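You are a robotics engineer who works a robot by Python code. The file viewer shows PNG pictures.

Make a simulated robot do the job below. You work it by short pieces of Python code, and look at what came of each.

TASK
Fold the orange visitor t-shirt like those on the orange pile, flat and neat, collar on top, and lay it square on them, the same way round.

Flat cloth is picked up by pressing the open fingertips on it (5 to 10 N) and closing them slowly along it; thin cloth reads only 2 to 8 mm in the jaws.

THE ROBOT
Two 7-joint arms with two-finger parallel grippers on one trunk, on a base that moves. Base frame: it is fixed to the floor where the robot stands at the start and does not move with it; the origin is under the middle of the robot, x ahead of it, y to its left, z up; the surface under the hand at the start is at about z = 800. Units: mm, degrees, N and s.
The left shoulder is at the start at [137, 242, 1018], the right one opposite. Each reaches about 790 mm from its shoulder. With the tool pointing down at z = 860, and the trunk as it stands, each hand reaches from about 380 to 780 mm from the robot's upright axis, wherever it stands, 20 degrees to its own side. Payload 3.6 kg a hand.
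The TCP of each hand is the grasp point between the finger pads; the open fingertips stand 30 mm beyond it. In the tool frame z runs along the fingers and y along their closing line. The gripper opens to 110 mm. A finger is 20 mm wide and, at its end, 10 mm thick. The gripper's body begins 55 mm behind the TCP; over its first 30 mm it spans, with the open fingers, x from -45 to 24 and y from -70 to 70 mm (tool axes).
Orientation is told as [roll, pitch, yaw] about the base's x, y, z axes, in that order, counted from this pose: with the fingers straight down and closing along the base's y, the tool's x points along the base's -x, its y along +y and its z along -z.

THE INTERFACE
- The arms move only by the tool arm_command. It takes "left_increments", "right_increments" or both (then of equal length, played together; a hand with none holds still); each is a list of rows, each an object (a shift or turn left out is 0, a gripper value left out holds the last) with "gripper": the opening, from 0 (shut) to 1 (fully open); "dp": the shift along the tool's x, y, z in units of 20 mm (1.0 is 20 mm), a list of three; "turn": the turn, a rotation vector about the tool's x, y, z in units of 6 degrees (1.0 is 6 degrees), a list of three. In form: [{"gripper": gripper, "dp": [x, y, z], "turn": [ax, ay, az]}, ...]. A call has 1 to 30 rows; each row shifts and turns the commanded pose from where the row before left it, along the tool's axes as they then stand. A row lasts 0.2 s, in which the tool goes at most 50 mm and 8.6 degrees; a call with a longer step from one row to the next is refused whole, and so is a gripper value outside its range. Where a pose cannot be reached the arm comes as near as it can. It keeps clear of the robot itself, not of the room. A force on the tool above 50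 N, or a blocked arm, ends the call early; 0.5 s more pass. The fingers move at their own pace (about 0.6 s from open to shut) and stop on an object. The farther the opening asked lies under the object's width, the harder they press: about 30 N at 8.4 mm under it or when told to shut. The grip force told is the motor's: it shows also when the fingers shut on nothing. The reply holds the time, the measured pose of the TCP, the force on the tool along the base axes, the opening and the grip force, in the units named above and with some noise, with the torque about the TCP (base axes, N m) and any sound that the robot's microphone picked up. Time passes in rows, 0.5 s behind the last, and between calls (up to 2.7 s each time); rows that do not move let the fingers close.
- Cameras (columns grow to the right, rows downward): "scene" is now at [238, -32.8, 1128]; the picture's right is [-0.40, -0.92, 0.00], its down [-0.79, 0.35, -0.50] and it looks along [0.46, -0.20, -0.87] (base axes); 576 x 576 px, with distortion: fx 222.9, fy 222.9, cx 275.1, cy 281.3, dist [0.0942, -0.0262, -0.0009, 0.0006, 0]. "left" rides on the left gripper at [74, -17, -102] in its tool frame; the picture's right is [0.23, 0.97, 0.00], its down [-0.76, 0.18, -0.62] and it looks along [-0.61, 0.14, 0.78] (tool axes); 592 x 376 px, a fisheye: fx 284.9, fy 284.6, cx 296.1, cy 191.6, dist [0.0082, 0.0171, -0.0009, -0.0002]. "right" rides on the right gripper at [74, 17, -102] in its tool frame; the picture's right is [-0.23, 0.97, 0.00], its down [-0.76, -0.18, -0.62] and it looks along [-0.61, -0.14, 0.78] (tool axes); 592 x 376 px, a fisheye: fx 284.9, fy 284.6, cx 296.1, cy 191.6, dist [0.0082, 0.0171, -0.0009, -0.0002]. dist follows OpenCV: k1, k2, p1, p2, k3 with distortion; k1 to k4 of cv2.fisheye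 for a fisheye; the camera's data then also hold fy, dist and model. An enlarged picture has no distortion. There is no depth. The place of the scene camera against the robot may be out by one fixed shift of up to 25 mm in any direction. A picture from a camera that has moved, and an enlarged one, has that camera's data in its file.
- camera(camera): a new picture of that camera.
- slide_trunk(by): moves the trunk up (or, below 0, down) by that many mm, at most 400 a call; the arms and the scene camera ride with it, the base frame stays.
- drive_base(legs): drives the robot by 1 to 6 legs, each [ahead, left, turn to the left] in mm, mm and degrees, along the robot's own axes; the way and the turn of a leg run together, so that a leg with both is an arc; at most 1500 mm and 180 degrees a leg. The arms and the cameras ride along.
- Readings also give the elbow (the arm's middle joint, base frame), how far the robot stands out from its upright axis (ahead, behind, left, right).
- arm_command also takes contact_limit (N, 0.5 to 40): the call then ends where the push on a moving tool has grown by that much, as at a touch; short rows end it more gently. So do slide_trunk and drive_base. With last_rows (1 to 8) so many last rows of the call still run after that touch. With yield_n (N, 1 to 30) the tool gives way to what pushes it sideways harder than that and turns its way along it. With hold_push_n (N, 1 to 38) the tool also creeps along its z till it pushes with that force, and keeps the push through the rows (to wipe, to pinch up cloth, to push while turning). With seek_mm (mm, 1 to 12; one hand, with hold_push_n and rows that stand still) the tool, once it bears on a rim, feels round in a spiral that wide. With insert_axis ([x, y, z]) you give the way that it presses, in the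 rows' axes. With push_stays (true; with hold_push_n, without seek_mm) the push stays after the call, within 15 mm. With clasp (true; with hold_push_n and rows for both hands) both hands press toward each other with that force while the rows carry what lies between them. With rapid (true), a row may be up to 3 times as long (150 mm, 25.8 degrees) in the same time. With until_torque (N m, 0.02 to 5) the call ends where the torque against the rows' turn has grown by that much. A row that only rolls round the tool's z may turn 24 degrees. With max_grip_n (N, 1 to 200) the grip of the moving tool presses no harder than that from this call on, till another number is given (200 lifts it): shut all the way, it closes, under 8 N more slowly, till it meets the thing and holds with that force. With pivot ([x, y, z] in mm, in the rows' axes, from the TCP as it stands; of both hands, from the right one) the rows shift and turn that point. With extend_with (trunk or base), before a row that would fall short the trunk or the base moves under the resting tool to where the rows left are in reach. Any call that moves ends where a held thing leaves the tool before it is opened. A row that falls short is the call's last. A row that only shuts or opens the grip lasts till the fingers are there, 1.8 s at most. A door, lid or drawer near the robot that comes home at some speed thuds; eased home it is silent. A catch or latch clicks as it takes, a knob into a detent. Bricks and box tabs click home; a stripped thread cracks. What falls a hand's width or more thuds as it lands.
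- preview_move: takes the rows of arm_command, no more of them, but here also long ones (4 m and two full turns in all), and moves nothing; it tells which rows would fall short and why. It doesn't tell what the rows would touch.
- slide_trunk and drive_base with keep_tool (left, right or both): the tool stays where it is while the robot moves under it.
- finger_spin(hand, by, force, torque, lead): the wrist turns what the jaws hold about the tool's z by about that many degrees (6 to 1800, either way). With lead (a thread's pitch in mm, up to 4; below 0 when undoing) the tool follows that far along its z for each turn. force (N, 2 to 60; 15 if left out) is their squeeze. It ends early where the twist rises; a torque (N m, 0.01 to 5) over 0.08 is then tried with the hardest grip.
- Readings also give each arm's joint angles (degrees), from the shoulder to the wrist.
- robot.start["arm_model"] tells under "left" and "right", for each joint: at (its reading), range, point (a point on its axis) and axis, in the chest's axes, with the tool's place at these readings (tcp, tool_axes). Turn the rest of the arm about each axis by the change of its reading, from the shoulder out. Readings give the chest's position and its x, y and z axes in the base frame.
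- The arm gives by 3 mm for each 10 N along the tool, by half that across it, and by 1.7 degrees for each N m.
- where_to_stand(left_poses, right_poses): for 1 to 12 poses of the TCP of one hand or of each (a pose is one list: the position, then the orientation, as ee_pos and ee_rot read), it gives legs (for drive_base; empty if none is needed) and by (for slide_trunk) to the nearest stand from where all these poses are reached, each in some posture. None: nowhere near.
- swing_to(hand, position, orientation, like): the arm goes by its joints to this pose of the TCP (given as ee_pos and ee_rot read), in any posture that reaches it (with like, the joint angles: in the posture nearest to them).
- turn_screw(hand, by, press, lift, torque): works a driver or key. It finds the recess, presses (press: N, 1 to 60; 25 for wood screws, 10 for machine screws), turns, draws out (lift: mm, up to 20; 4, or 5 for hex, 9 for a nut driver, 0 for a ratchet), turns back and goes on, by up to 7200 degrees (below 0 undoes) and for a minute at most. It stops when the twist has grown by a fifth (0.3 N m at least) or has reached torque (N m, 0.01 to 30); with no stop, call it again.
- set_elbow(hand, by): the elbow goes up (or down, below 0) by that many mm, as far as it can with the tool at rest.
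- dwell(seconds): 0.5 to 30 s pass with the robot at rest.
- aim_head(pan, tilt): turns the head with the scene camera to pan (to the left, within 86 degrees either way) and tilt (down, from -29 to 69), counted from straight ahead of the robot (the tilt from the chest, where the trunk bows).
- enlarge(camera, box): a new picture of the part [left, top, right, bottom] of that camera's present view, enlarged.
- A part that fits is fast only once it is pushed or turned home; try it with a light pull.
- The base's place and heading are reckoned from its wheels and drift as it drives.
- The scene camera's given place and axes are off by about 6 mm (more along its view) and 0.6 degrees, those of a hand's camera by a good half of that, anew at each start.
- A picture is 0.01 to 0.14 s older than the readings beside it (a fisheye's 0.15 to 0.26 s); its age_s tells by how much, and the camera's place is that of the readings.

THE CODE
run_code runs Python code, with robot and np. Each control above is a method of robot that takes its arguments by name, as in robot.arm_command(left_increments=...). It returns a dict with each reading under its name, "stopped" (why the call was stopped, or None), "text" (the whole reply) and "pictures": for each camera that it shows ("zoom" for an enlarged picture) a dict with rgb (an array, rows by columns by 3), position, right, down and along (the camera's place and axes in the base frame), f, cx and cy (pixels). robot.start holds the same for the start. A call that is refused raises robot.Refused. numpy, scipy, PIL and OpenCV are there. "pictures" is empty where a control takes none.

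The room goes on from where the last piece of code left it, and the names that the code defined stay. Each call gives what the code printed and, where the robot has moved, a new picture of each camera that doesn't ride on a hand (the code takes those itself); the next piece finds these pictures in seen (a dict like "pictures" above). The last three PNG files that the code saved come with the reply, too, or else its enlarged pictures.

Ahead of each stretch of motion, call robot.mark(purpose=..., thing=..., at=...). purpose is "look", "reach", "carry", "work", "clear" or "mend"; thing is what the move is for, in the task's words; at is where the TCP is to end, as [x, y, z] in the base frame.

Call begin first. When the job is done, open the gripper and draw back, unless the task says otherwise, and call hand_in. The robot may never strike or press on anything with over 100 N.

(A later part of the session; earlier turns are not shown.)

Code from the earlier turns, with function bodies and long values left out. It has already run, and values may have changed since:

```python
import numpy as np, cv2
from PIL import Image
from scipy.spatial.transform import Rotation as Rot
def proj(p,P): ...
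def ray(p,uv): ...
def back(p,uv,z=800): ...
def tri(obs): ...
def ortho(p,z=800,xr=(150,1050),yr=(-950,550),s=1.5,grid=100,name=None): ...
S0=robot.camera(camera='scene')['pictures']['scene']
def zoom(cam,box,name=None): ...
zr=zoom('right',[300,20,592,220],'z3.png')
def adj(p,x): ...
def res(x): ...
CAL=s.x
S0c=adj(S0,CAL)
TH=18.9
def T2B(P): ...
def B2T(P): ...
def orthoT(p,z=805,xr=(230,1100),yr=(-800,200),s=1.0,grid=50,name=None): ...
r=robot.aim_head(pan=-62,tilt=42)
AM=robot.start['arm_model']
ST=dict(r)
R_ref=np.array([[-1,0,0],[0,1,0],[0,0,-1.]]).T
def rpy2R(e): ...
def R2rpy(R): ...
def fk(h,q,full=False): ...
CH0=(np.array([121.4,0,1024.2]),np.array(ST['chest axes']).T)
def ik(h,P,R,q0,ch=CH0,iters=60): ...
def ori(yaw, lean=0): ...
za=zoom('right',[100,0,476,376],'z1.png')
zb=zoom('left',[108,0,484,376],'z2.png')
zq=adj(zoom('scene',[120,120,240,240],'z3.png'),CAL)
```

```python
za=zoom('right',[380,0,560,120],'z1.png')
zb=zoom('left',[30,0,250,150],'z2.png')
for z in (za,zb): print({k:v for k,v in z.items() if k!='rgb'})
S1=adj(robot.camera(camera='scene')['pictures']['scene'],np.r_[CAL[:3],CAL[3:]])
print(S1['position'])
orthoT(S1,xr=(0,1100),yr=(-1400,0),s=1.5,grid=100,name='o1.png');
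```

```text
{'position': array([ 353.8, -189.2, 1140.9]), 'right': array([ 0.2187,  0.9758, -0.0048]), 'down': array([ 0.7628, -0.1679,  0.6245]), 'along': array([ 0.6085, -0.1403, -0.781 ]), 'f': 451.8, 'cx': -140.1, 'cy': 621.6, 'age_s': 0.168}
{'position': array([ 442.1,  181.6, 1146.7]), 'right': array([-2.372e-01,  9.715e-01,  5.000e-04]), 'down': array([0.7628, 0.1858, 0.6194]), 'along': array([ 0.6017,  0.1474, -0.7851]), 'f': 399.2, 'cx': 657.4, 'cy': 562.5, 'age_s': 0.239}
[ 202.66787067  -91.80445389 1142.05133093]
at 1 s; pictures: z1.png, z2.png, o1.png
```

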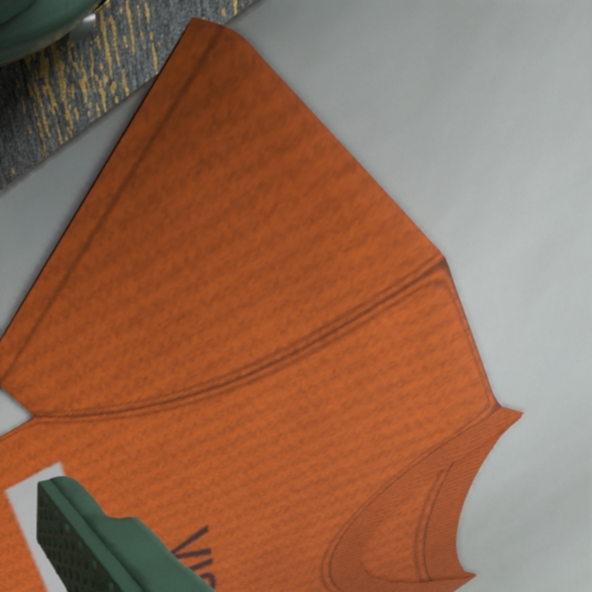

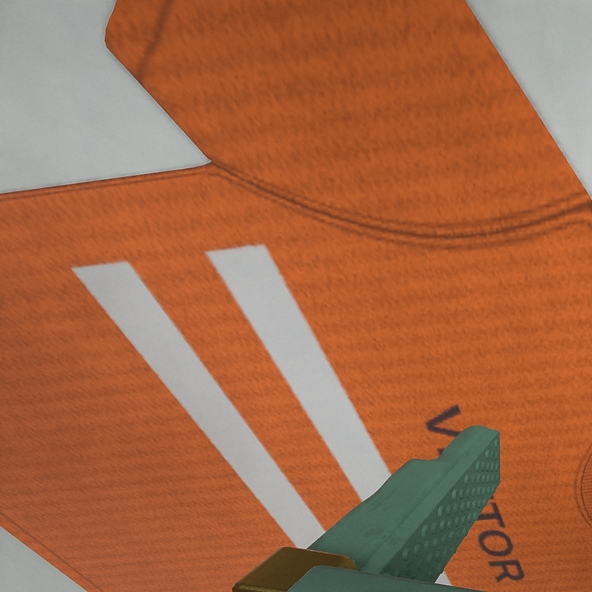

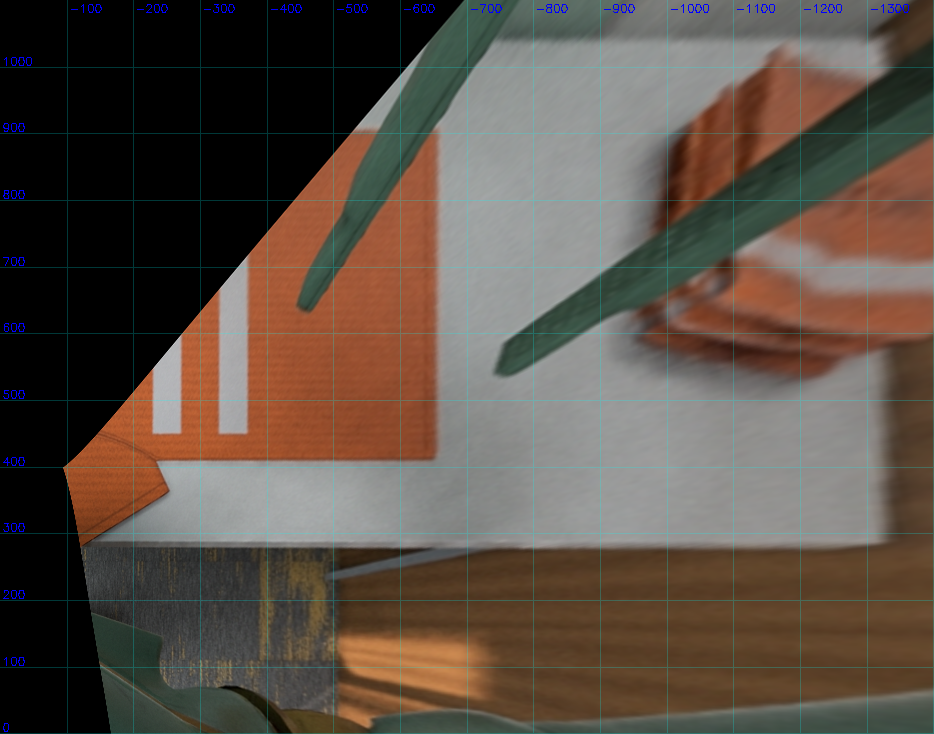

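```python
for uv in [(150,78),(100,75),(190,45),(120,225),(195,160),(235,80)]:
    print(uv,[back(zr,uv,z).round(0) for z in (900,800,700,500,300,100)])
for n,uv in dict(botfarL=(66,316),botnearL=(362,366),botnearR=(540,266),topfarL=(28,249),topnearL=(354,300),topnearR=(532,210)).items():
    print(n,[B2T(back(zq,uv,z)).round(0) for z in (804,812,850,860,870)])
zfirst=adj(z if False else dict(position=np.array([238.,-32.8,1128.]),right=S0['right'],down=S0['down'],along=S0['along'],f=816.8,cx=-151.3,cy=1069.9),CAL)
for n,uv in dict(botfarL=(63,280),botnearL=(280,393),botnearR=(500,328),topfarL=(66,208),topfarR=(265,165),topnearL=(312,322),topnearR=(527,265)).items():
    print(n,[B2T(back(zfirst,uv,z)).round(0) for z in (804,812,850,860,870)])
```

```text
(150, 78) [array([ 267., -116.,  900.]), array([230., -85., 800.]), array([194., -55., 700.]), array([122.,   6., 500.]), array([ 49.,  67., 300.]), array([-23., 127., 100.])]
(100, 75) [array([ 261., -139.,  900.]), array([ 222., -119.,  800.]), array([183., -98., 700.]), array([105., -57., 500.]), array([ 28., -16., 300.]), array([-50.,  26., 100.])]
(190, 45) [array([262., -98., 900.]), array([225., -60., 800.]), array([187., -22., 700.]), array([111.,  53., 500.]), array([ 35., 129., 300.]), array([-41., 204., 100.])]
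(120, 225) [array([ 309., -131.,  900.]), array([ 291., -107.,  800.]), array([273., -83., 700.]), array([236., -35., 500.]), array([199.,  13., 300.]), array([162.,  61., 100.])]
(195, 160) [array([296., -91., 900.]), array([271., -50., 800.]), array([247., -10., 700.]), array([199.,  71., 500.]), array([151., 152., 300.]), array([102., 234., 100.])]
(235, 80) [array([276., -75., 900.]), array([244., -28., 800.]), array([212.,  19., 700.]), array([147., 113., 500.]), array([ 83., 207., 300.]), array([ 18., 301., 100.])]
botfarL [array([  878., -1003.,   804.]), array([ 861., -982.,  812.]), array([ 781., -887.,  850.]), array([ 759., -862.,  860.]), array([ 738., -837.,  870.])]
botnearL [array([ 590., -947.,  804.]), array([ 580., -928.,  812.]), array([ 532., -839.,  850.]), array([ 519., -815.,  860.]), array([ 507., -792.,  870.])]
botnearR [array([  527., -1204.,   804.]), array([  518., -1179.,   812.]), array([  477., -1061.,   850.]), array([  466., -1030.,   860.]), array([ 456., -999.,  870.])]
topfarL [array([ 1023., -1159.,   804.]), array([ 1003., -1135.,   812.]), array([  906., -1022.,   850.]), array([ 880., -992.,  860.]), array([ 855., -963.,  870.])]
topnearL [array([  658., -1085.,   804.]), array([  646., -1063.,   812.]), array([ 591., -958.,  850.]), array([ 576., -930.,  860.]), array([ 561., -903.,  870.])]
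topnearR [array([  590., -1380.,   804.]), array([  580., -1351.,   812.]), array([  532., -1213.,   850.]), array([  519., -1177.,   860.]), array([  506., -1141.,   870.])]
botfarL [array([  888., -1018.,   804.]), array([ 870., -994.,  812.]), array([ 786., -881.,  850.]), array([ 764., -852.,  860.]), array([ 742., -822.,  870.])]
botnearL [array([ 593., -958.,  804.]), array([ 583., -935.,  812.]), array([ 536., -830.,  850.]), array([ 523., -802.,  860.]), array([ 510., -775.,  870.])]
botnearR [array([  534., -1241.,   804.]), array([  525., -1211.,   812.]), array([  485., -1071.,   850.]), array([  474., -1034.,   860.]), array([ 464., -997.,  870.])]
topfarL [array([ 1034., -1195.,   804.]), array([ 1012., -1167.,   812.]), array([  910., -1032.,   850.]), array([ 883., -997.,  860.]), array([ 857., -961.,  870.])]
topfarR [array([  978., -1520.,   804.]), array([  958., -1483.,   812.]), array([  863., -1308.,   850.]), array([  838., -1262.,   860.]), array([  813., -1216.,   870.])]
topnearL [array([  660., -1116.,   804.]), array([  648., -1090.,   812.]), array([ 592., -965.,  850.]), array([ 578., -932.,  860.]), array([ 563., -899.,  870.])]
topnearR [array([  594., -1426.,   804.]), array([  584., -1392.,   812.]), array([  536., -1229.,   850.]), array([  523., -1186.,   860.]), array([  511., -1143.,   870.])]
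at 1 s; pictures: none, as the robot has not moved
```

```python
robot.mark(purpose='reach',thing='orange visitor t-shirt',at=[float(v) for v in T2B([440,-530,1040])])
r=robot.drive_base(legs=[[66,-321,18.8]]);print(r['text'])
r=robot.aim_head(pan=0,tilt=56);print(r['text']);ST=dict(r)
```

```text
time_s: 3.9
left_ee_pos: [535.6, 59.1, 1044.1]
left_ee_rot: [0.0, 0.3, 20.6]
left_contact_force: [0.3, -0.7, 0.1]
left_torque: [0.09, 0.04, 0.0]
left_width: 110.0
left_finger_force: 0.1
left_joint angles: [146.9, 40.4, -100.9, 98.1, 163.9, -124.5, 101.7]
left_elbow: [296.9, 209.9, 1170.1]
right_ee_pos: [594.0, -350.2, 1039.3]
right_ee_rot: [-0.3, 0.0, 20.6]
right_contact_force: [-0.1, 0.2, -0.1]
right_torque: [-0.02, -0.02, -0.01]
right_width: 110.0
right_finger_force: 0.0
right_joint angles: [141.0, 49.6, -84.9, 117.5, -106.8, 133.7, -156.5]
right_elbow: [585.0, -624.0, 1139.0]
trunk travel left (down, up): [-138.0, 625.0]
robot x, y, heading: [120.5, -308.6, 20.2]
stands out: [570.0, 290.0, 490.0, 530.0]
chest position: [231.9, -263.3, 1024.5]
chest axes: [[0.8868, 0.3248, -0.3289], [-0.3438, 0.939, 0.0003], [0.3089, 0.1128, 0.9444]]
head pan, tilt: [-62.0, 42.1]
time_s: 5.6
left_ee_pos: [535.4, 59.7, 1044.1]
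left_ee_rot: [0.0, 0.3, 20.6]
left_contact_force: [0.2, -0.4, 0.2]
left_torque: [0.05, 0.03, 0.0]
left_width: 110.0
left_finger_force: 0.0
left_joint angles: [146.9, 40.4, -100.9, 98.1, 163.9, -124.5, 101.7]
left_elbow: [296.8, 210.9, 1169.9]
right_ee_pos: [593.7, -349.7, 1039.4]
right_ee_rot: [-0.3, 0.0, 20.6]
right_contact_force: [-0.3, 0.2, 0.1]
right_torque: [-0.02, -0.04, -0.01]
right_width: 110.0
right_finger_force: 0.0
right_joint angles: [141.0, 49.6, -84.9, 117.5, -106.8, 133.7, -156.5]
right_elbow: [585.0, -624.0, 1139.0]
trunk travel left (down, up): [-138.0, 625.0]
robot x, y, heading: [120.3, -308.3, 20.2]
stands out: [570.0, 290.0, 490.0, 530.0]
chest position: [231.6, -262.8, 1024.5]
chest axes: [[0.8868, 0.3247, -0.3288], [-0.3438, 0.9391, 0.0], [0.3088, 0.113, 0.9444]]
head pan, tilt: [0.0, 56.0]
at 6 s; pictures: scene
```

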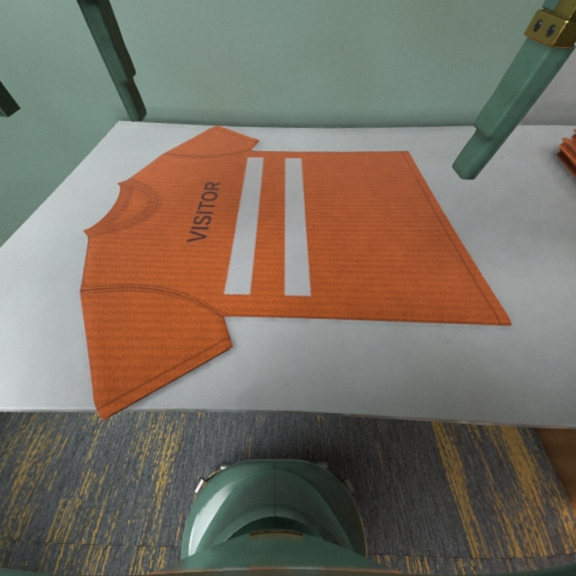

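```python
def Rz(d): return Rot.from_euler('z',d,degrees=True).as_matrix()
def cal(p):
    hd=ST['robot x, y, heading'][2]
    return adj(p,np.r_[Rz(hd)@CAL[:3],CAL[3:]])
def cam(c):
    p=robot.camera(camera=c)['pictures'][c]
    return cal(p) if c=='scene' else p
S2=cam('scene');L2=cam('left');R2=cam('right')
orthoT(S2,name='o1.png');orthoT(L2,name='o2.png');orthoT(R2,name='o3.png');
print(B2T([120.3,-308.3,0]))
```

```text
[  13.95032864 -330.64538154    0.        ]
at 6 s; pictures: o1.png, o2.png, o3.png
```

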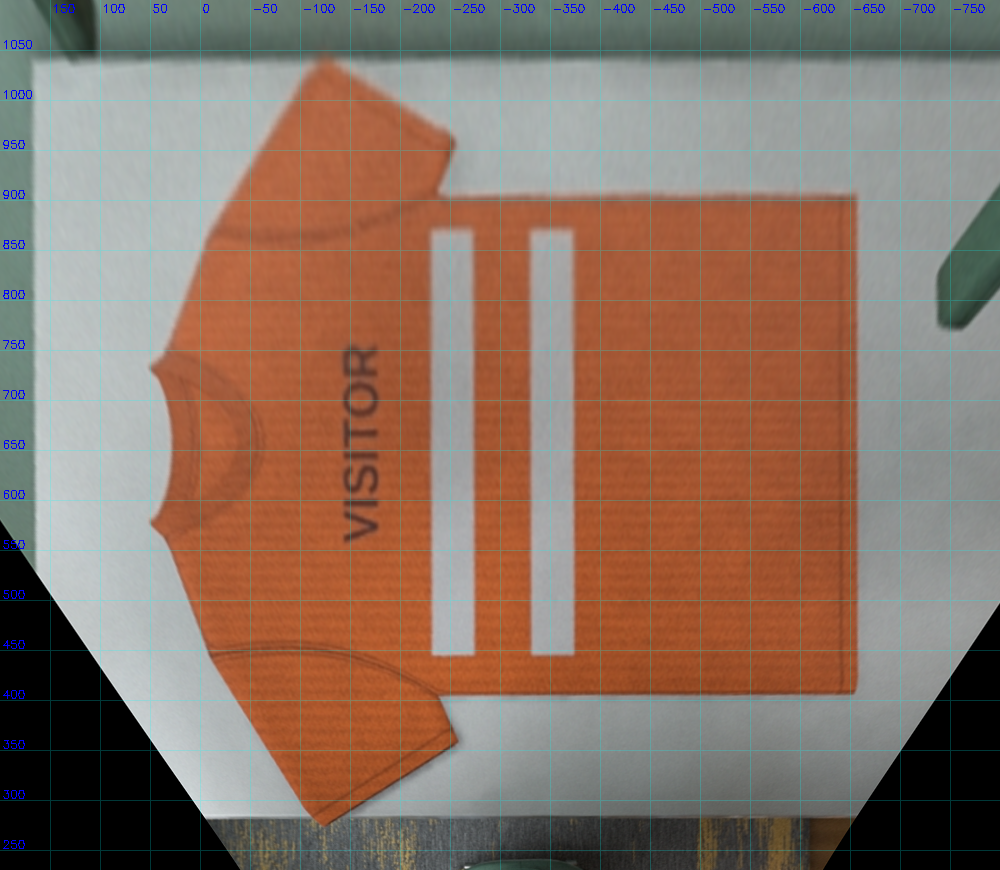

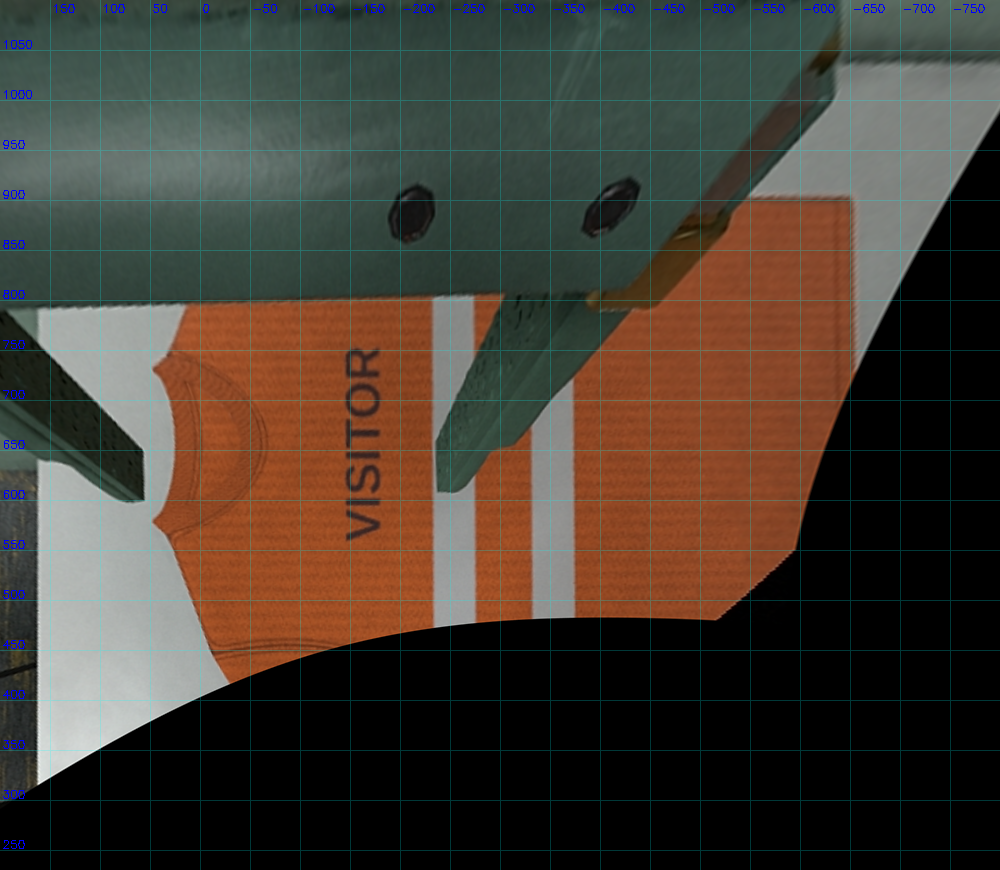

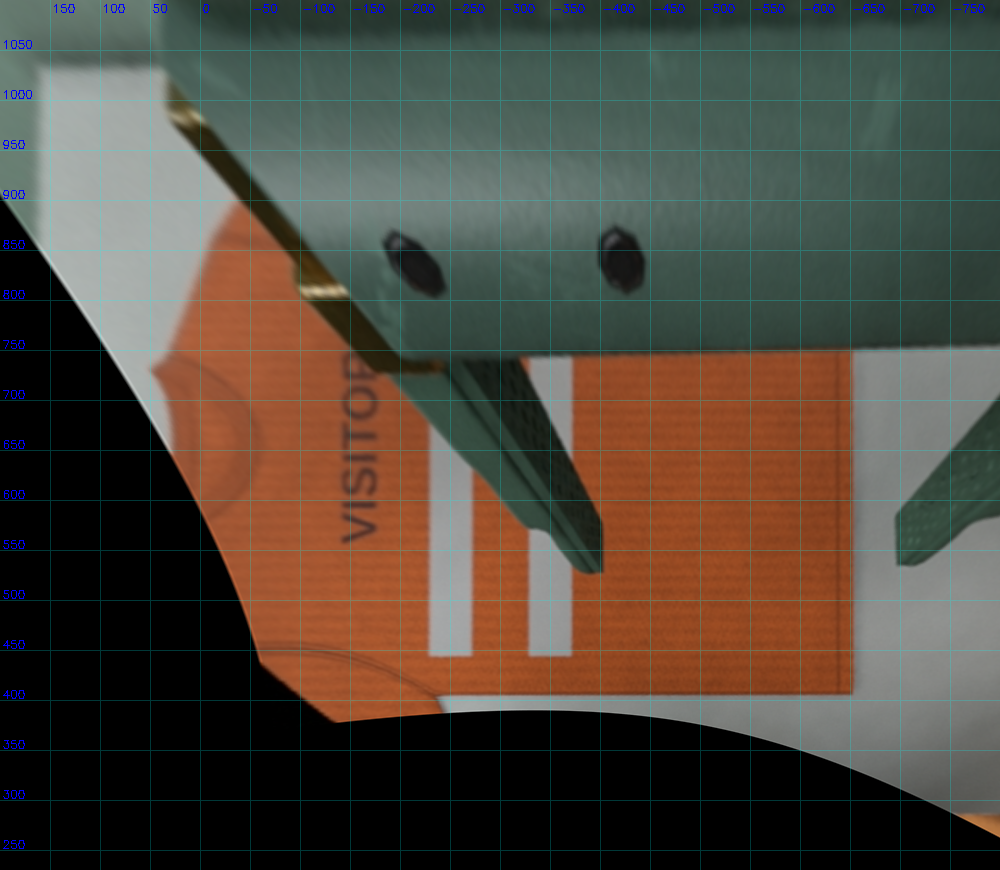

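```python
from scipy.spatial.transform import Slerp
from scipy.interpolate import PchipInterpolator, CubicSpline
def upd(r):
    for k,v in r.items():
        if k not in('pictures',): ST[k]=v
    return r
def cur(h): return np.array(ST[h+'_ee_pos'],float),rpy2R(ST[h+'_ee_rot'])
def poseT(a,b,z,yaw=-90,lean=0,az=0):
    # table-frame pose; lean about the horizontal axis square to azimuth az
    return T2B([a,b,z]),Rz(TH+az)@ori(yaw,lean)
def rows_from(p0,poses,grips=None):
    rows=[];P,R=p0
    for i,(P2,R2_) in enumerate(poses):
        row={'dp':[float(v) for v in R.T@(P2-P)/20],'turn':[float(v) for v in np.degrees(Rot.from_matrix(R.T@R2_).as_rotvec())/6]}
        if grips is not None and grips[i] is not None: row['gripper']=float(np.clip(grips[i],0,1))
        rows.append(row);P,R=P2,R2_
    return rows
def ease(n,k=0.6):
    t=np.arange(1,n+1)/n;return (1-k)*t+k*(0.5-0.5*np.cos(np.pi*t))
def spline(p0,ways,n,ts=None,k=0.6):
    Ps=np.array([p0[0]]+[w[0] for w in ways]);Rs=Rot.from_matrix([p0[1]]+[w[1] for w in ways])
    if ts is None:
        d=np.r_[0,np.cumsum(np.linalg.norm(np.diff(Ps,axis=0),axis=1)+1)];ts=d/d[-1]
    f=PchipInterpolator(ts,B2T(Ps));sl=Slerp(ts,Rs);t=np.clip(ease(n,k),0,1)
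    return [(T2B(f(x)),sl(x).as_matrix()) for x in t]
def show(r=None):
    for h in('left','right'):
        print(h,'T',B2T(ST[h+'_ee_pos']).round(1),'rot',ST[h+'_ee_rot'],'F',B2T(ST[h+'_contact_force']).round(1),'w',ST[h+'_width'],'g',ST[h+'_finger_force'],'q',ST[h+'_joint angles'],'elb',B2T(ST[h+'_elbow']).round(0))
    print('t',ST['time_s'],'stopped',ST['stopped'],'chest',B2T(ST['chest position']).round(0),'base',ST['robot x, y, heading'])
    if r is not None:
        ex=[l for l in r['text'].split('\n') if l.split(':')[0] not in ST]
        if ex: print(ex)
def mx(rows): return round(max(np.linalg.norm(x['dp'])*20 for x in rows),1),round(max(np.linalg.norm(x['turn'])*6 for x in rows),1)
AN=515;BL=-12;BR=-637
n=15
g=list(np.interp(np.arange(n),[0,8],[1,0.56]))
rl=rows_from(cur('left'),spline(cur('left'),[poseT(AN,BL,900),poseT(AN,BL,850)],n,ts=[0,0.85,1],k=0.3),g)
rr=rows_from(cur('right'),spline(cur('right'),[poseT(AN,BR,900),poseT(AN,BR,850)],n,ts=[0,0.85,1],k=0.3),g)
print(mx(rl),mx(rr))
pv=robot.preview_move(left_increments=rl,right_increments=rr);print(pv['text'])
```

```text
(np.float64(19.4), np.float64(8.4)) (np.float64(19.5), np.float64(8.4))
every row is in reach
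at 6 s; pictures: scene
```

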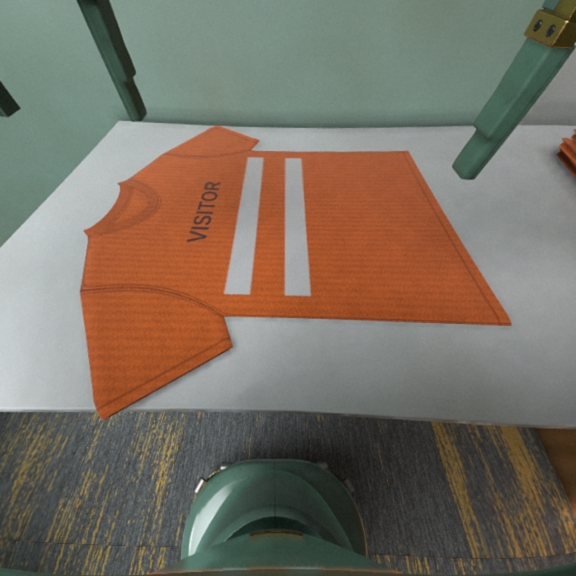

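```python
def prev(wl,wr):
    a=rows_from(cur('left'),wl);b=rows_from(cur('right'),wr)
    print(robot.preview_move(left_increments=a,right_increments=b)['text'])
def pair(L): return [poseT(a,BL,z,-90,l) for a,z,l in L],[poseT(a,BR,z,-90,l) for a,z,l in L]
prev(*pair([(515,900,0),(515,835,0),(590,950,15),(680,1075,30),(560,960,30),(410,840,30),(400,880,30),(690,880,0),(690,835,0),(620,1000,15),(440,1075,25),(620,1000,10),(690,835,-15)]))
prev(*pair([(515,900,0),(515,835,0),(590,950,15),(680,1075,30),(560,960,30),(440,840,30),(430,880,30),(720,880,0),(720,835,0),(650,1000,15),(470,1075,25),(650,1000,10),(720,835,-10)]))
```

```text
left hand would fall short: row 6, 7, 8 (row 6: joint 4 at its end (1 is at the shoulder); short by 79.0 mm and 0.0 degrees; another posture of the arm reaches the last pose; with extend_with the robot looks for a place from which the rows are in reach)
right hand would fall short: row 6, 7, 8 (row 6: joint 4 at its end (1 is at the shoulder); short by 90.0 mm and 0.0 degrees; another posture of the arm reaches the last pose; with extend_with the robot looks for a place from which the rows are in reach)
left hand would fall short: row 6, 7, 13 (row 6: joint 4 at its end (1 is at the shoulder); short by 47.0 mm and 0.0 degrees; the last pose is in reach with the trunk moved by -50.0 mm; with extend_with the robot looks for a place from which the rows are in reach)
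right hand would fall short: row 6, 7 (row 6: joint 4 at its end (1 is at the shoulder); short by 59.0 mm and 0.0 degrees; another posture of the arm reaches the last pose; with extend_with the robot looks for a place from which the rows are in reach)
at 6 s; pictures: scene
```

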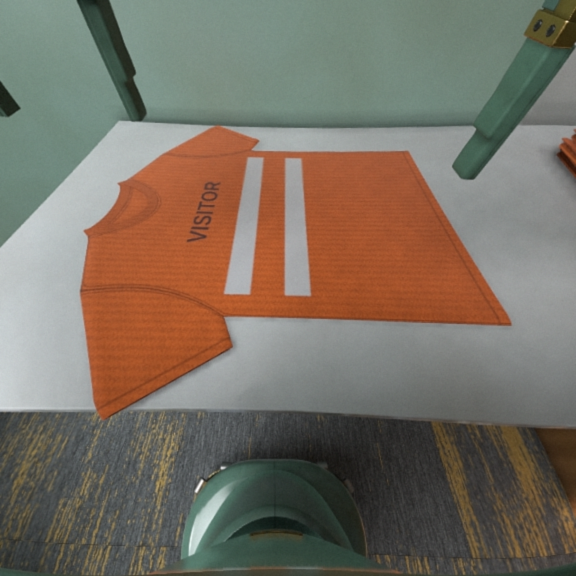

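```python
prev(*pair([(515,900,0),(515,835,0),(600,950,15),(720,1070,35),(600,960,30),(470,838,20),(460,880,15),(732,880,0),(732,835,0),(660,1000,15),(480,1075,25),(640,980,5),(709,835,-10)]))
prev(*pair([(515,900,0),(515,835,0),(600,950,15),(720,1070,35),(600,960,30),(470,838,25),(460,880,15),(732,880,0),(732,835,0),(660,1000,15),(480,1075,25),(640,980,5),(709,835,-5)]))
```

```text
every row is in reach
every row is in reach
at 6 s; pictures: scene
```

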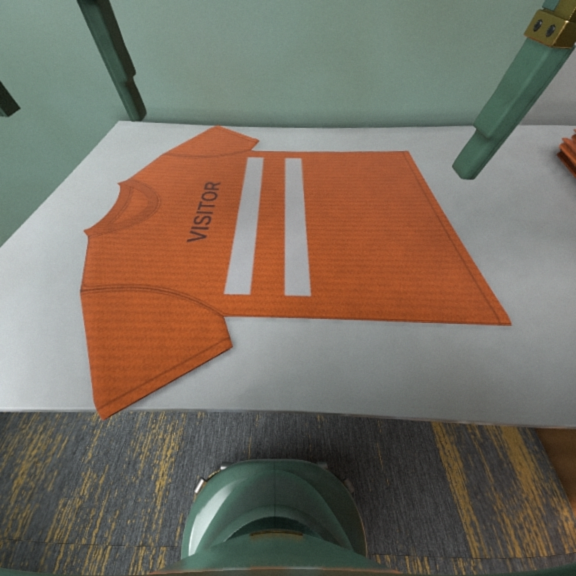

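```python
def mark(p,thing,at): robot.mark(purpose=p,thing=thing,at=[float(round(v,1)) for v in at])
def go(l=None,r=None,**kw):
    a={}
    if l is not None:a['left_increments']=l
    if r is not None:a['right_increments']=r
    res=upd(robot.arm_command(**a,**kw));show(res);return res
def hands(name='h.png'):
    L=cam('left');R=cam('right');Image.fromarray(np.hstack([L['rgb'],R['rgb']])).save(name);return L,R
mark('reach','orange visitor t-shirt, near fold line at shoulder and hem',T2B([AN,BL,835]))
go(rl,rr)
L3,R3=hands()
orthoT(L3,xr=(380,680),yr=(-200,100),s=0.5,name='o2.png');orthoT(R3,xr=(380,680),yr=(-800,-500),s=0.5,name='o3.png');
```

```text
left T [515.6 -12.1 849.6] rot [0.0, 0.1, -70.9] F [-0.2 -0.3  0.2] w 61.9 g 0.0 q [95.4, 62.0, -68.8, 114.4, 132.1, -125.8, 4.3] elb [309. 185. 987.]
right T [ 514.5 -637.1  850.5] rot [0.0, -0.1, -70.9] F [0.2 0.3 0.4] w 61.0 g 0.2 q [111.1, 67.8, -87.9, 116.8, -125.3, 114.1, -77.6] elb [ 308. -840. 1024.]
t 9.6 stopped None chest [ 134. -323. 1024.] base [120.3, -308.3, 20.2]
at 10 s; pictures: scene, h.png, o2.png, o3.png
```

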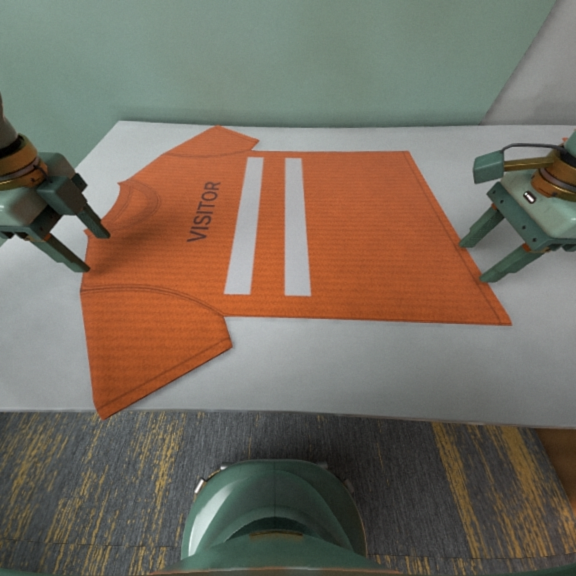

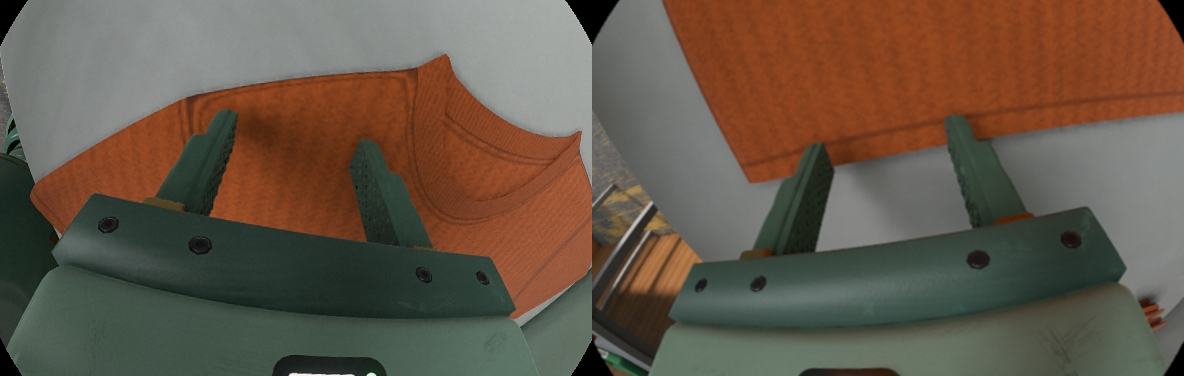

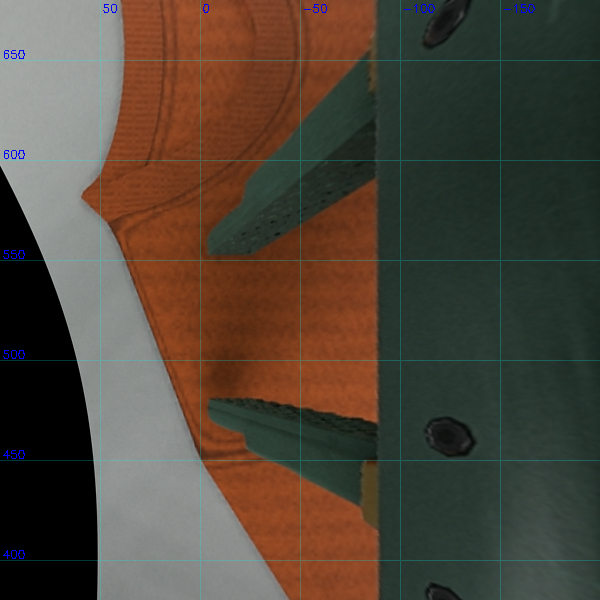

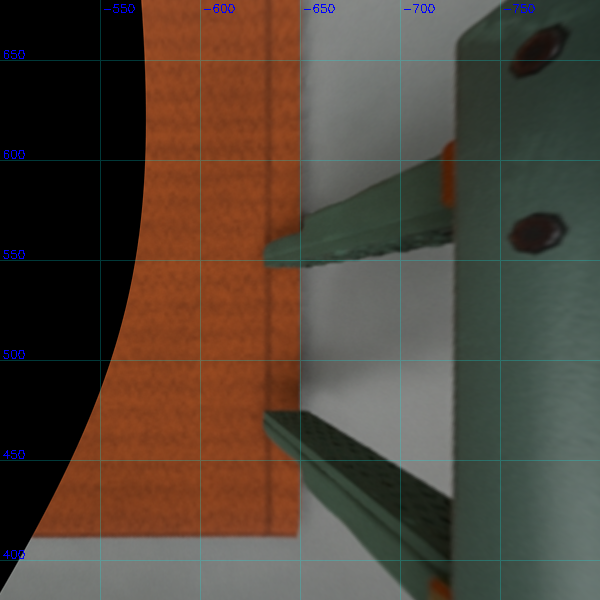

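```python
AN=519;BL=-7;BR=-632
rl=rows_from(cur('left'),spline(cur('left'),[poseT(AN,BL,840)],2))
rr=rows_from(cur('right'),spline(cur('right'),[poseT(AN,BR,840)],2))
go(rl,rr)
go([{}]*5,[{}]*5,hold_push_n=7)
hands();
```

```text
left T [517.6  -7.4 840.8] rot [0.0, 0.1, -71.4] F [-0.2 -0.2  0.2] w 61.9 g 0.0 q [93.6, 62.3, -68.2, 113.7, 130.1, -124.7, 1.8] elb [308. 185. 983.]
right T [ 519.2 -632.2  840.8] rot [-0.1, -0.1, -71.4] F [-0.1 -0.3  0.3] w 61.0 g 0.1 q [109.7, 66.5, -88.0, 116.0, -125.6, 112.6, -75.9] elb [ 314. -836. 1020.]
t 11.1 stopped None chest [ 134. -323. 1024.] base [120.3, -308.3, 20.2]
left T [517.8  -7.4 830.1] rot [0.0, 0.1, -71.4] F [-0.7 -0.6  2.9] w 61.9 g 0.1 q [91.7, 62.2, -68.0, 113.6, 127.8, -123.1, 0.7] elb [307. 186. 977.]
right T [ 519.3 -632.3  832.3] rot [0.1, -0.1, -71.4] F [ 0.5 -0.3  6. ] w 61.0 g 0.0 q [108.4, 66.6, -88.1, 116.1, -126.0, 111.2, -75.1] elb [ 314. -837. 1017.]
t 12.4 stopped None chest [ 134. -323. 1024.] base [120.3, -308.3, 20.2]
at 12 s; pictures: scene, h.png
```

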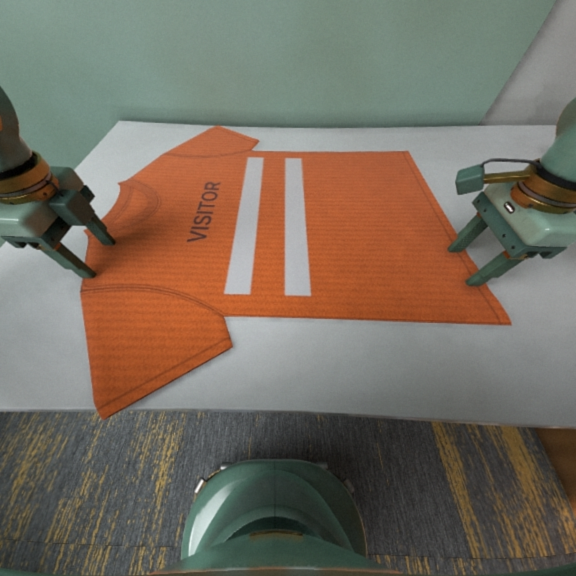

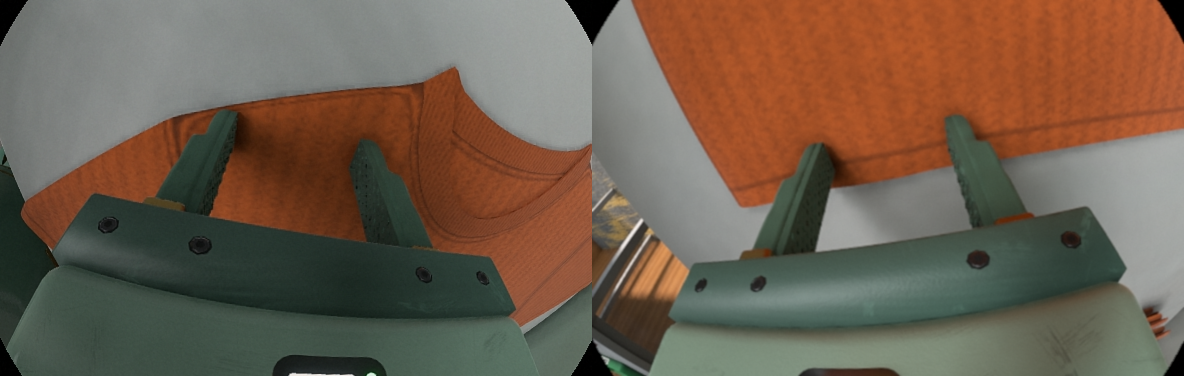

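```python
cl=[{}]*3+[{'gripper':float(g)} for g in np.linspace(0.56,0,13)[1:]]+[{'gripper':0.0}]*2
go(cl,cl,hold_push_n=7)
hands()
a=zoom('left',[200,40,400,240]);b=zoom('right',[200,40,400,240])
Image.fromarray(np.hstack([a['rgb'],b['rgb']])).save('z1.png')
```

```text
left T [517.5  -7.6 829.7] rot [0.4, -0.3, -71.2] F [-0.8  0.3  9.1] w 6.8 g 3.8 q [91.3, 62.5, -67.6, 113.9, 127.2, -122.3, 0.3] elb [305. 186. 977.]
right T [ 519.  -632.   832.4] rot [0.2, 0.2, -71.2] F [-0.8 -0.1  5.7] w 5.5 g 4.8 q [108.2, 66.7, -87.9, 116.1, -125.9, 111.0, -75.3] elb [ 314. -837. 1016.]
t 21.1 stopped None chest [ 133. -324. 1024.] base [120.3, -308.3, 20.2]
at 21 s; pictures: scene, h.png, z1.png
```

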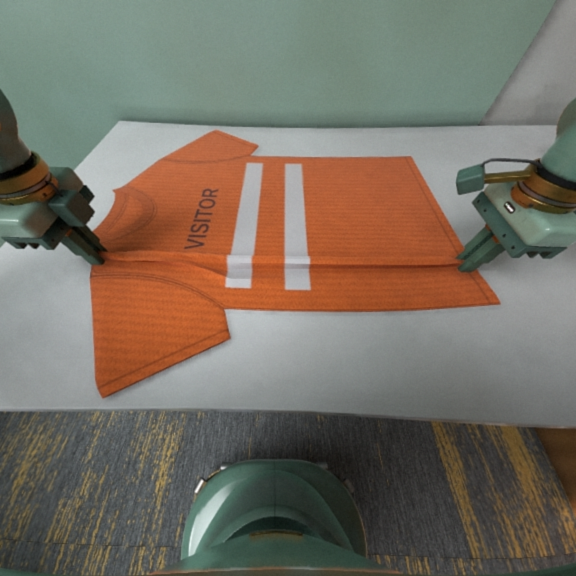

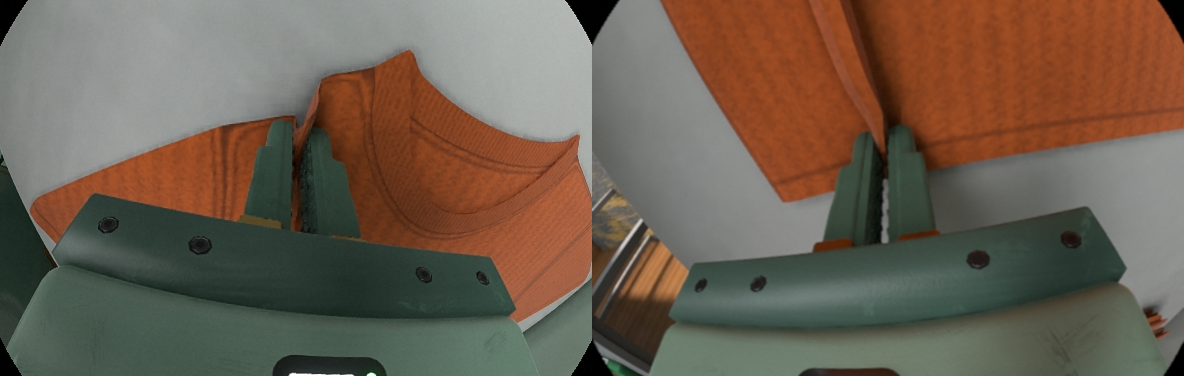

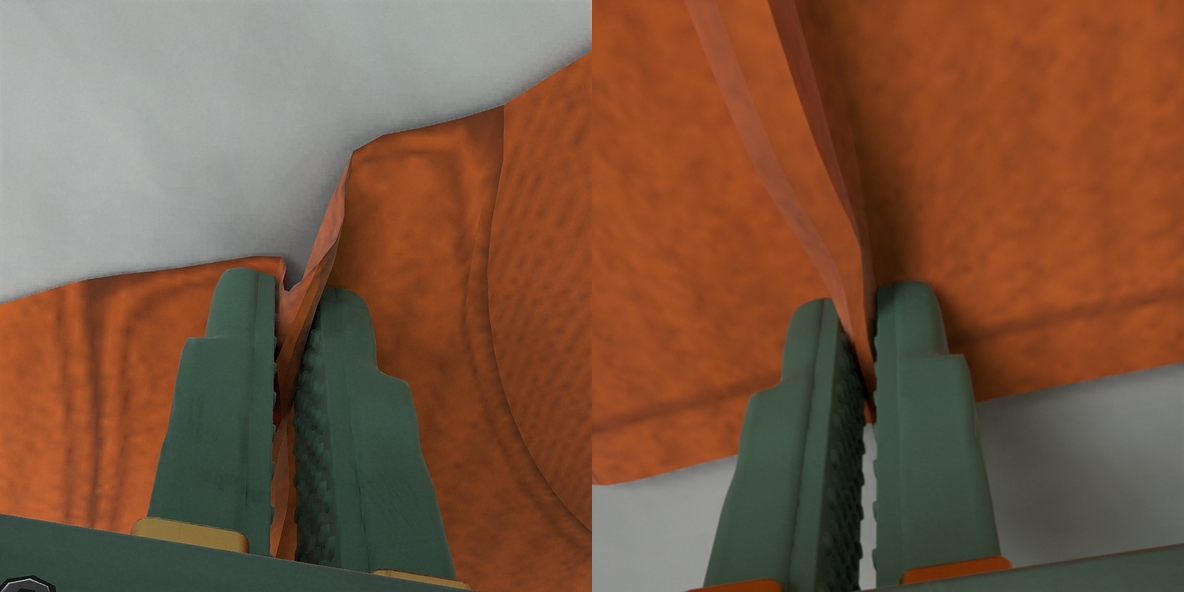

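```python
mark('work','orange visitor t-shirt, fold the near side under',T2B([470,BL,838]))
n=5
rl=rows_from(cur('left'),spline(cur('left'),[poseT(AN+12,BL+1,880,-90,3)],n),[0]*n)
rr=rows_from(cur('right'),spline(cur('right'),[poseT(AN+12,BR-1,880,-90,3)],n),[0]*n)
go(rl,rr)
hands();
```

```text
left T [531.7  -5.4 876.9] rot [2.6, 0.0, -71.3] F [ 0.1 -1.2  0. ] w 4.3 g 30.2 q [99.1, 61.4, -68.0, 111.7, 133.9, -127.9, 3.2] elb [314. 183. 998.]
right T [ 531.5 -632.8  877.9] rot [2.6, -0.2, -71.2] F [0.2 0.6 0.1] w 5.1 g 2.6 q [114.1, 65.7, -86.3, 114.5, -126.0, 116.8, -78.8] elb [ 317. -834. 1033.]
t 22.5 stopped None chest [ 134. -323. 1024.] base [120.3, -308.3, 20.2]
at 23 s; pictures: scene, h.png
```

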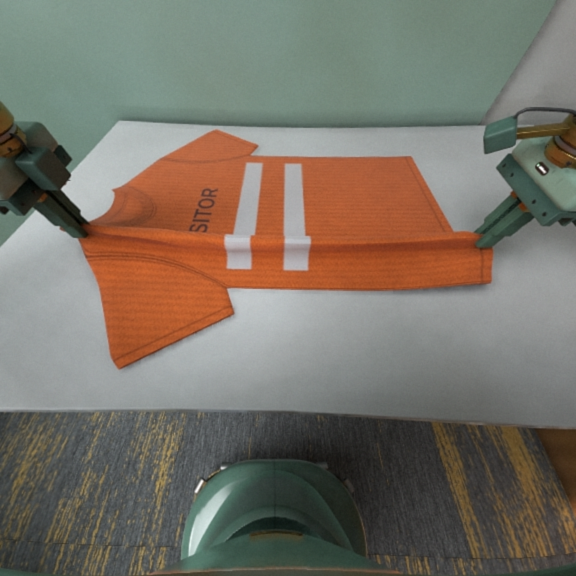

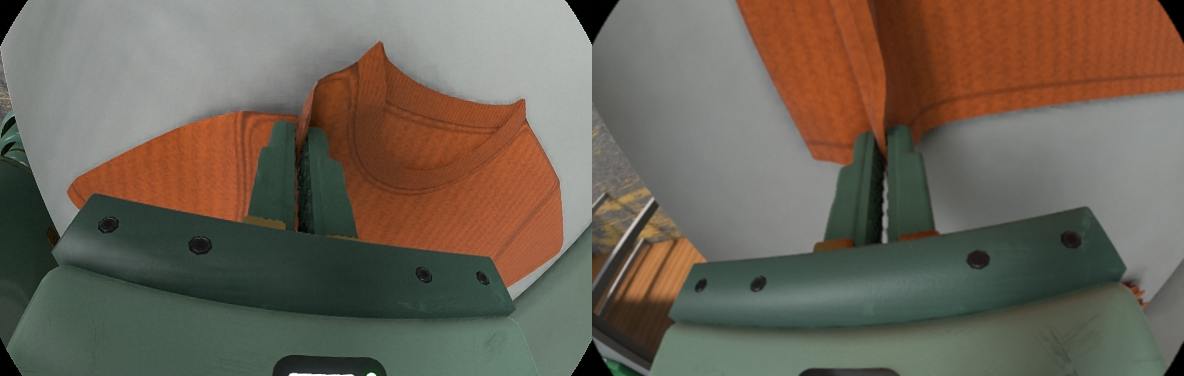

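```python
r=go(None,[{'gripper':0.0}]);print(r['text'])
```

```text
left T [531.6  -5.6 876.7] rot [2.6, 0.0, -71.3] F [ 0.1 -1.2  0. ] w 4.3 g 29.9 q [99.0, 61.4, -68.0, 111.7, 133.9, -127.8, 3.2] elb [314. 183. 998.]
right T [ 531.3 -632.9  877.8] rot [2.6, -0.2, -71.3] F [0.2 0.6 0. ] w 5.1 g 2.6 q [114.1, 65.7, -86.3, 114.5, -126.0, 116.8, -78.8] elb [ 317. -834. 1033.]
t 23.1 stopped None chest [ 134. -324. 1024.] base [120.3, -308.3, 20.2]
time_s: 23.1
left_ee_pos: [504.7, 166.9, 876.7]
left_ee_rot: [2.6, 0.0, -71.3]
left_contact_force: [0.5, -1.1, 0.0]
left_mean force: [0.48, -1.13, 0.02]
left_torque: [0.05, 0.04, 0.0]
left_width: 4.3
left_finger_force: 29.9
left_joint angles: [99.0, 61.4, -68.0, 111.7, 133.9, -127.8, 3.2]
left_elbow: [237.8, 275.0, 998.1]
right_ee_pos: [707.7, -426.7, 877.8]
right_ee_rot: [2.6, -0.2, -71.3]
right_contact_force: [0.0, 0.6, 0.0]
right_mean force: [-0.02, 0.61, -0.05]
right_torque: [0.0, 0.02, 0.0]
right_width: 5.1
right_finger_force: 2.6
right_joint angles: [114.1, 65.7, -86.3, 114.5, -126.0, 116.8, -78.8]
right_elbow: [569.8, -686.1, 1032.9]
right joints allow a turn about the tool's z of: [270.0, -100.0]
trunk travel left (down, up): [-138.0, 625.0]
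robot x, y, heading: [120.3, -308.3, 20.2]
stands out: [580.0, 290.0, 580.0, 580.0]
chest position: [231.7, -262.7, 1023.9]
chest axes: [[0.8866, 0.3246, -0.3295], [-0.3438, 0.9391, 0.0], [0.3094, 0.1132, 0.9442]]
head pan, tilt: [0.0, 56.0]
at 23 s; pictures: scene
```

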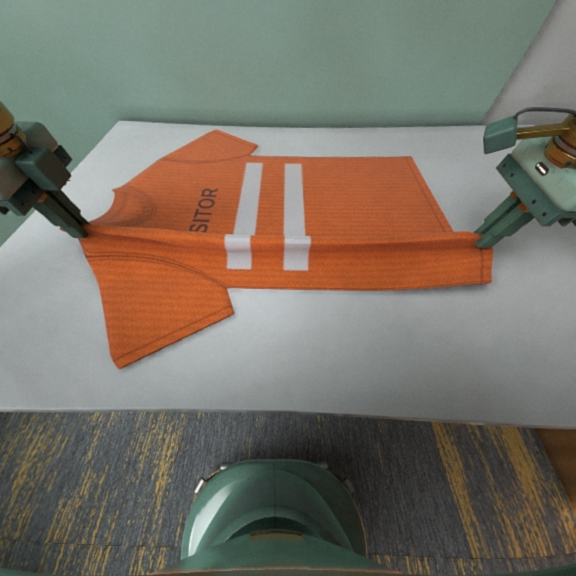

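```python
r=go(None,[{'gripper':0.0}]*2,max_grip_n=28);hands();
```

```text
left T [532.2  -5.7 877. ] rot [2.6, 0.0, -71.3] F [ 0.3 -1.  -0.2] w 4.3 g 30.0 q [99.1, 61.3, -68.1, 111.6, 134.0, -127.9, 3.2] elb [314. 183. 998.]
right T [ 531.3 -632.9  877.6] rot [2.6, -0.2, -71.3] F [0.2 0.6 0.2] w 5.1 g 2.6 q [114.0, 65.7, -86.3, 114.5, -126.0, 116.8, -78.8] elb [ 317. -834. 1033.]
t 23.8 stopped None chest [ 134. -324. 1024.] base [120.3, -308.3, 20.2]
at 24 s; pictures: scene, h.png
```

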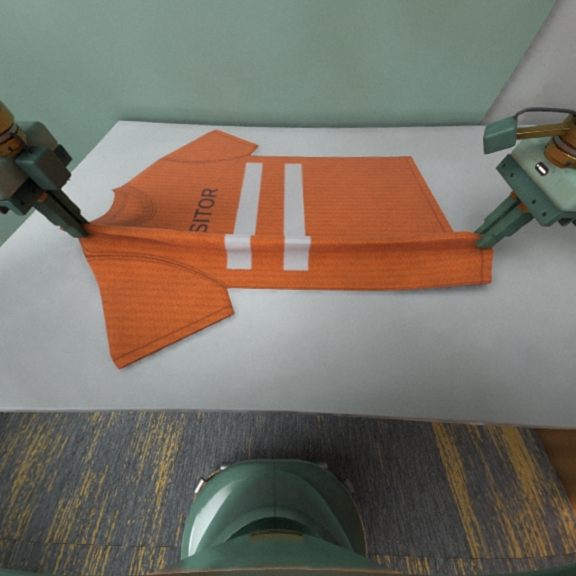

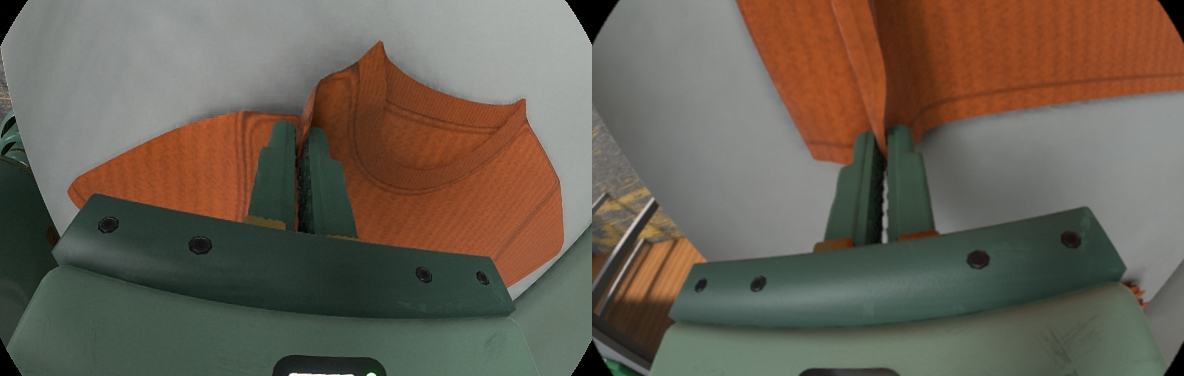

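```python
mark('mend','orange visitor t-shirt, firm up the weak grip at the hem',T2B([525,BR-1,834]))
go(None,rows_from(cur('right'),spline(cur('right'),[poseT(525,BR-1,834)],4))+[{'gripper':0.13},{'gripper':0.0}],max_grip_n=200)
hands();
```

```text
left T [532.   -5.6 877. ] rot [2.6, 0.0, -71.3] F [ 0.2 -1.1  0.1] w 4.3 g 29.8 q [99.1, 61.3, -68.1, 111.6, 133.9, -127.9, 3.1] elb [314. 183. 998.]
right T [ 524.5 -632.8  834.8] rot [0.2, 0.3, -70.8] F [-0.   0.9  3.4] w 5.7 g 4.8 q [108.2, 66.2, -87.3, 114.9, -125.9, 111.5, -76.7] elb [ 315. -835. 1016.]
t 30.1 stopped None chest [ 134. -323. 1024.] base [120.3, -308.3, 20.2]
at 30 s; pictures: scene, h.png
```

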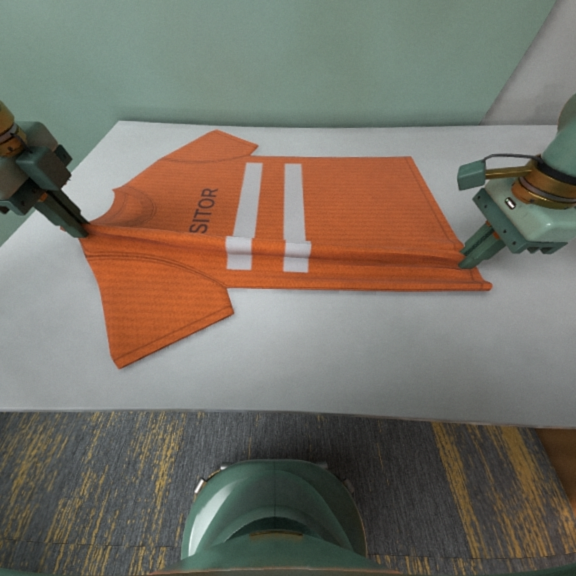

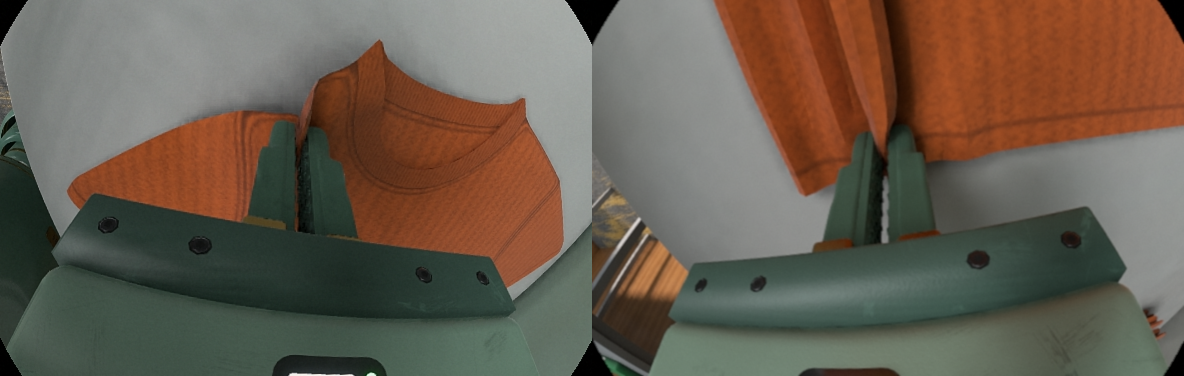

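```python
mark('work','orange visitor t-shirt, fold the near side under',T2B([470,BL,838]))
BL=-5.5;BR=-633
n=9
rl=rows_from(cur('left'),spline(cur('left'),[poseT(545,BL,893,-90,5),poseT(610,BL,965,-90,17)],n,ts=[0,0.4,1]),[0]*n)
rr=rows_from(cur('right'),spline(cur('right'),[poseT(545,BR,890,-90,5),poseT(610,BR,965,-90,17)],n,ts=[0,0.4,1]),[0]*n)
go(rl,rr)
hands();
```

```text
left T [610.   -6.4 964.8] rot [17.0, 0.2, -71.0] F [ 0.3 -1.   0. ] w 4.3 g 30.4 q [106.9, 53.1, -62.7, 99.4, 127.1, -129.4, -2.1] elb [ 351.  157. 1023.]
right T [ 610.9 -633.1  963.9] rot [17.0, 0.0, -71.2] F [0.1 0.6 0.2] w 5.1 g 3.2 q [121.4, 58.8, -82.4, 102.1, -130.4, 115.5, -84.0] elb [ 344. -813. 1061.]
t 32.5 stopped None chest [ 134. -323. 1024.] base [120.3, -308.3, 20.2]
at 33 s; pictures: scene, h.png
```

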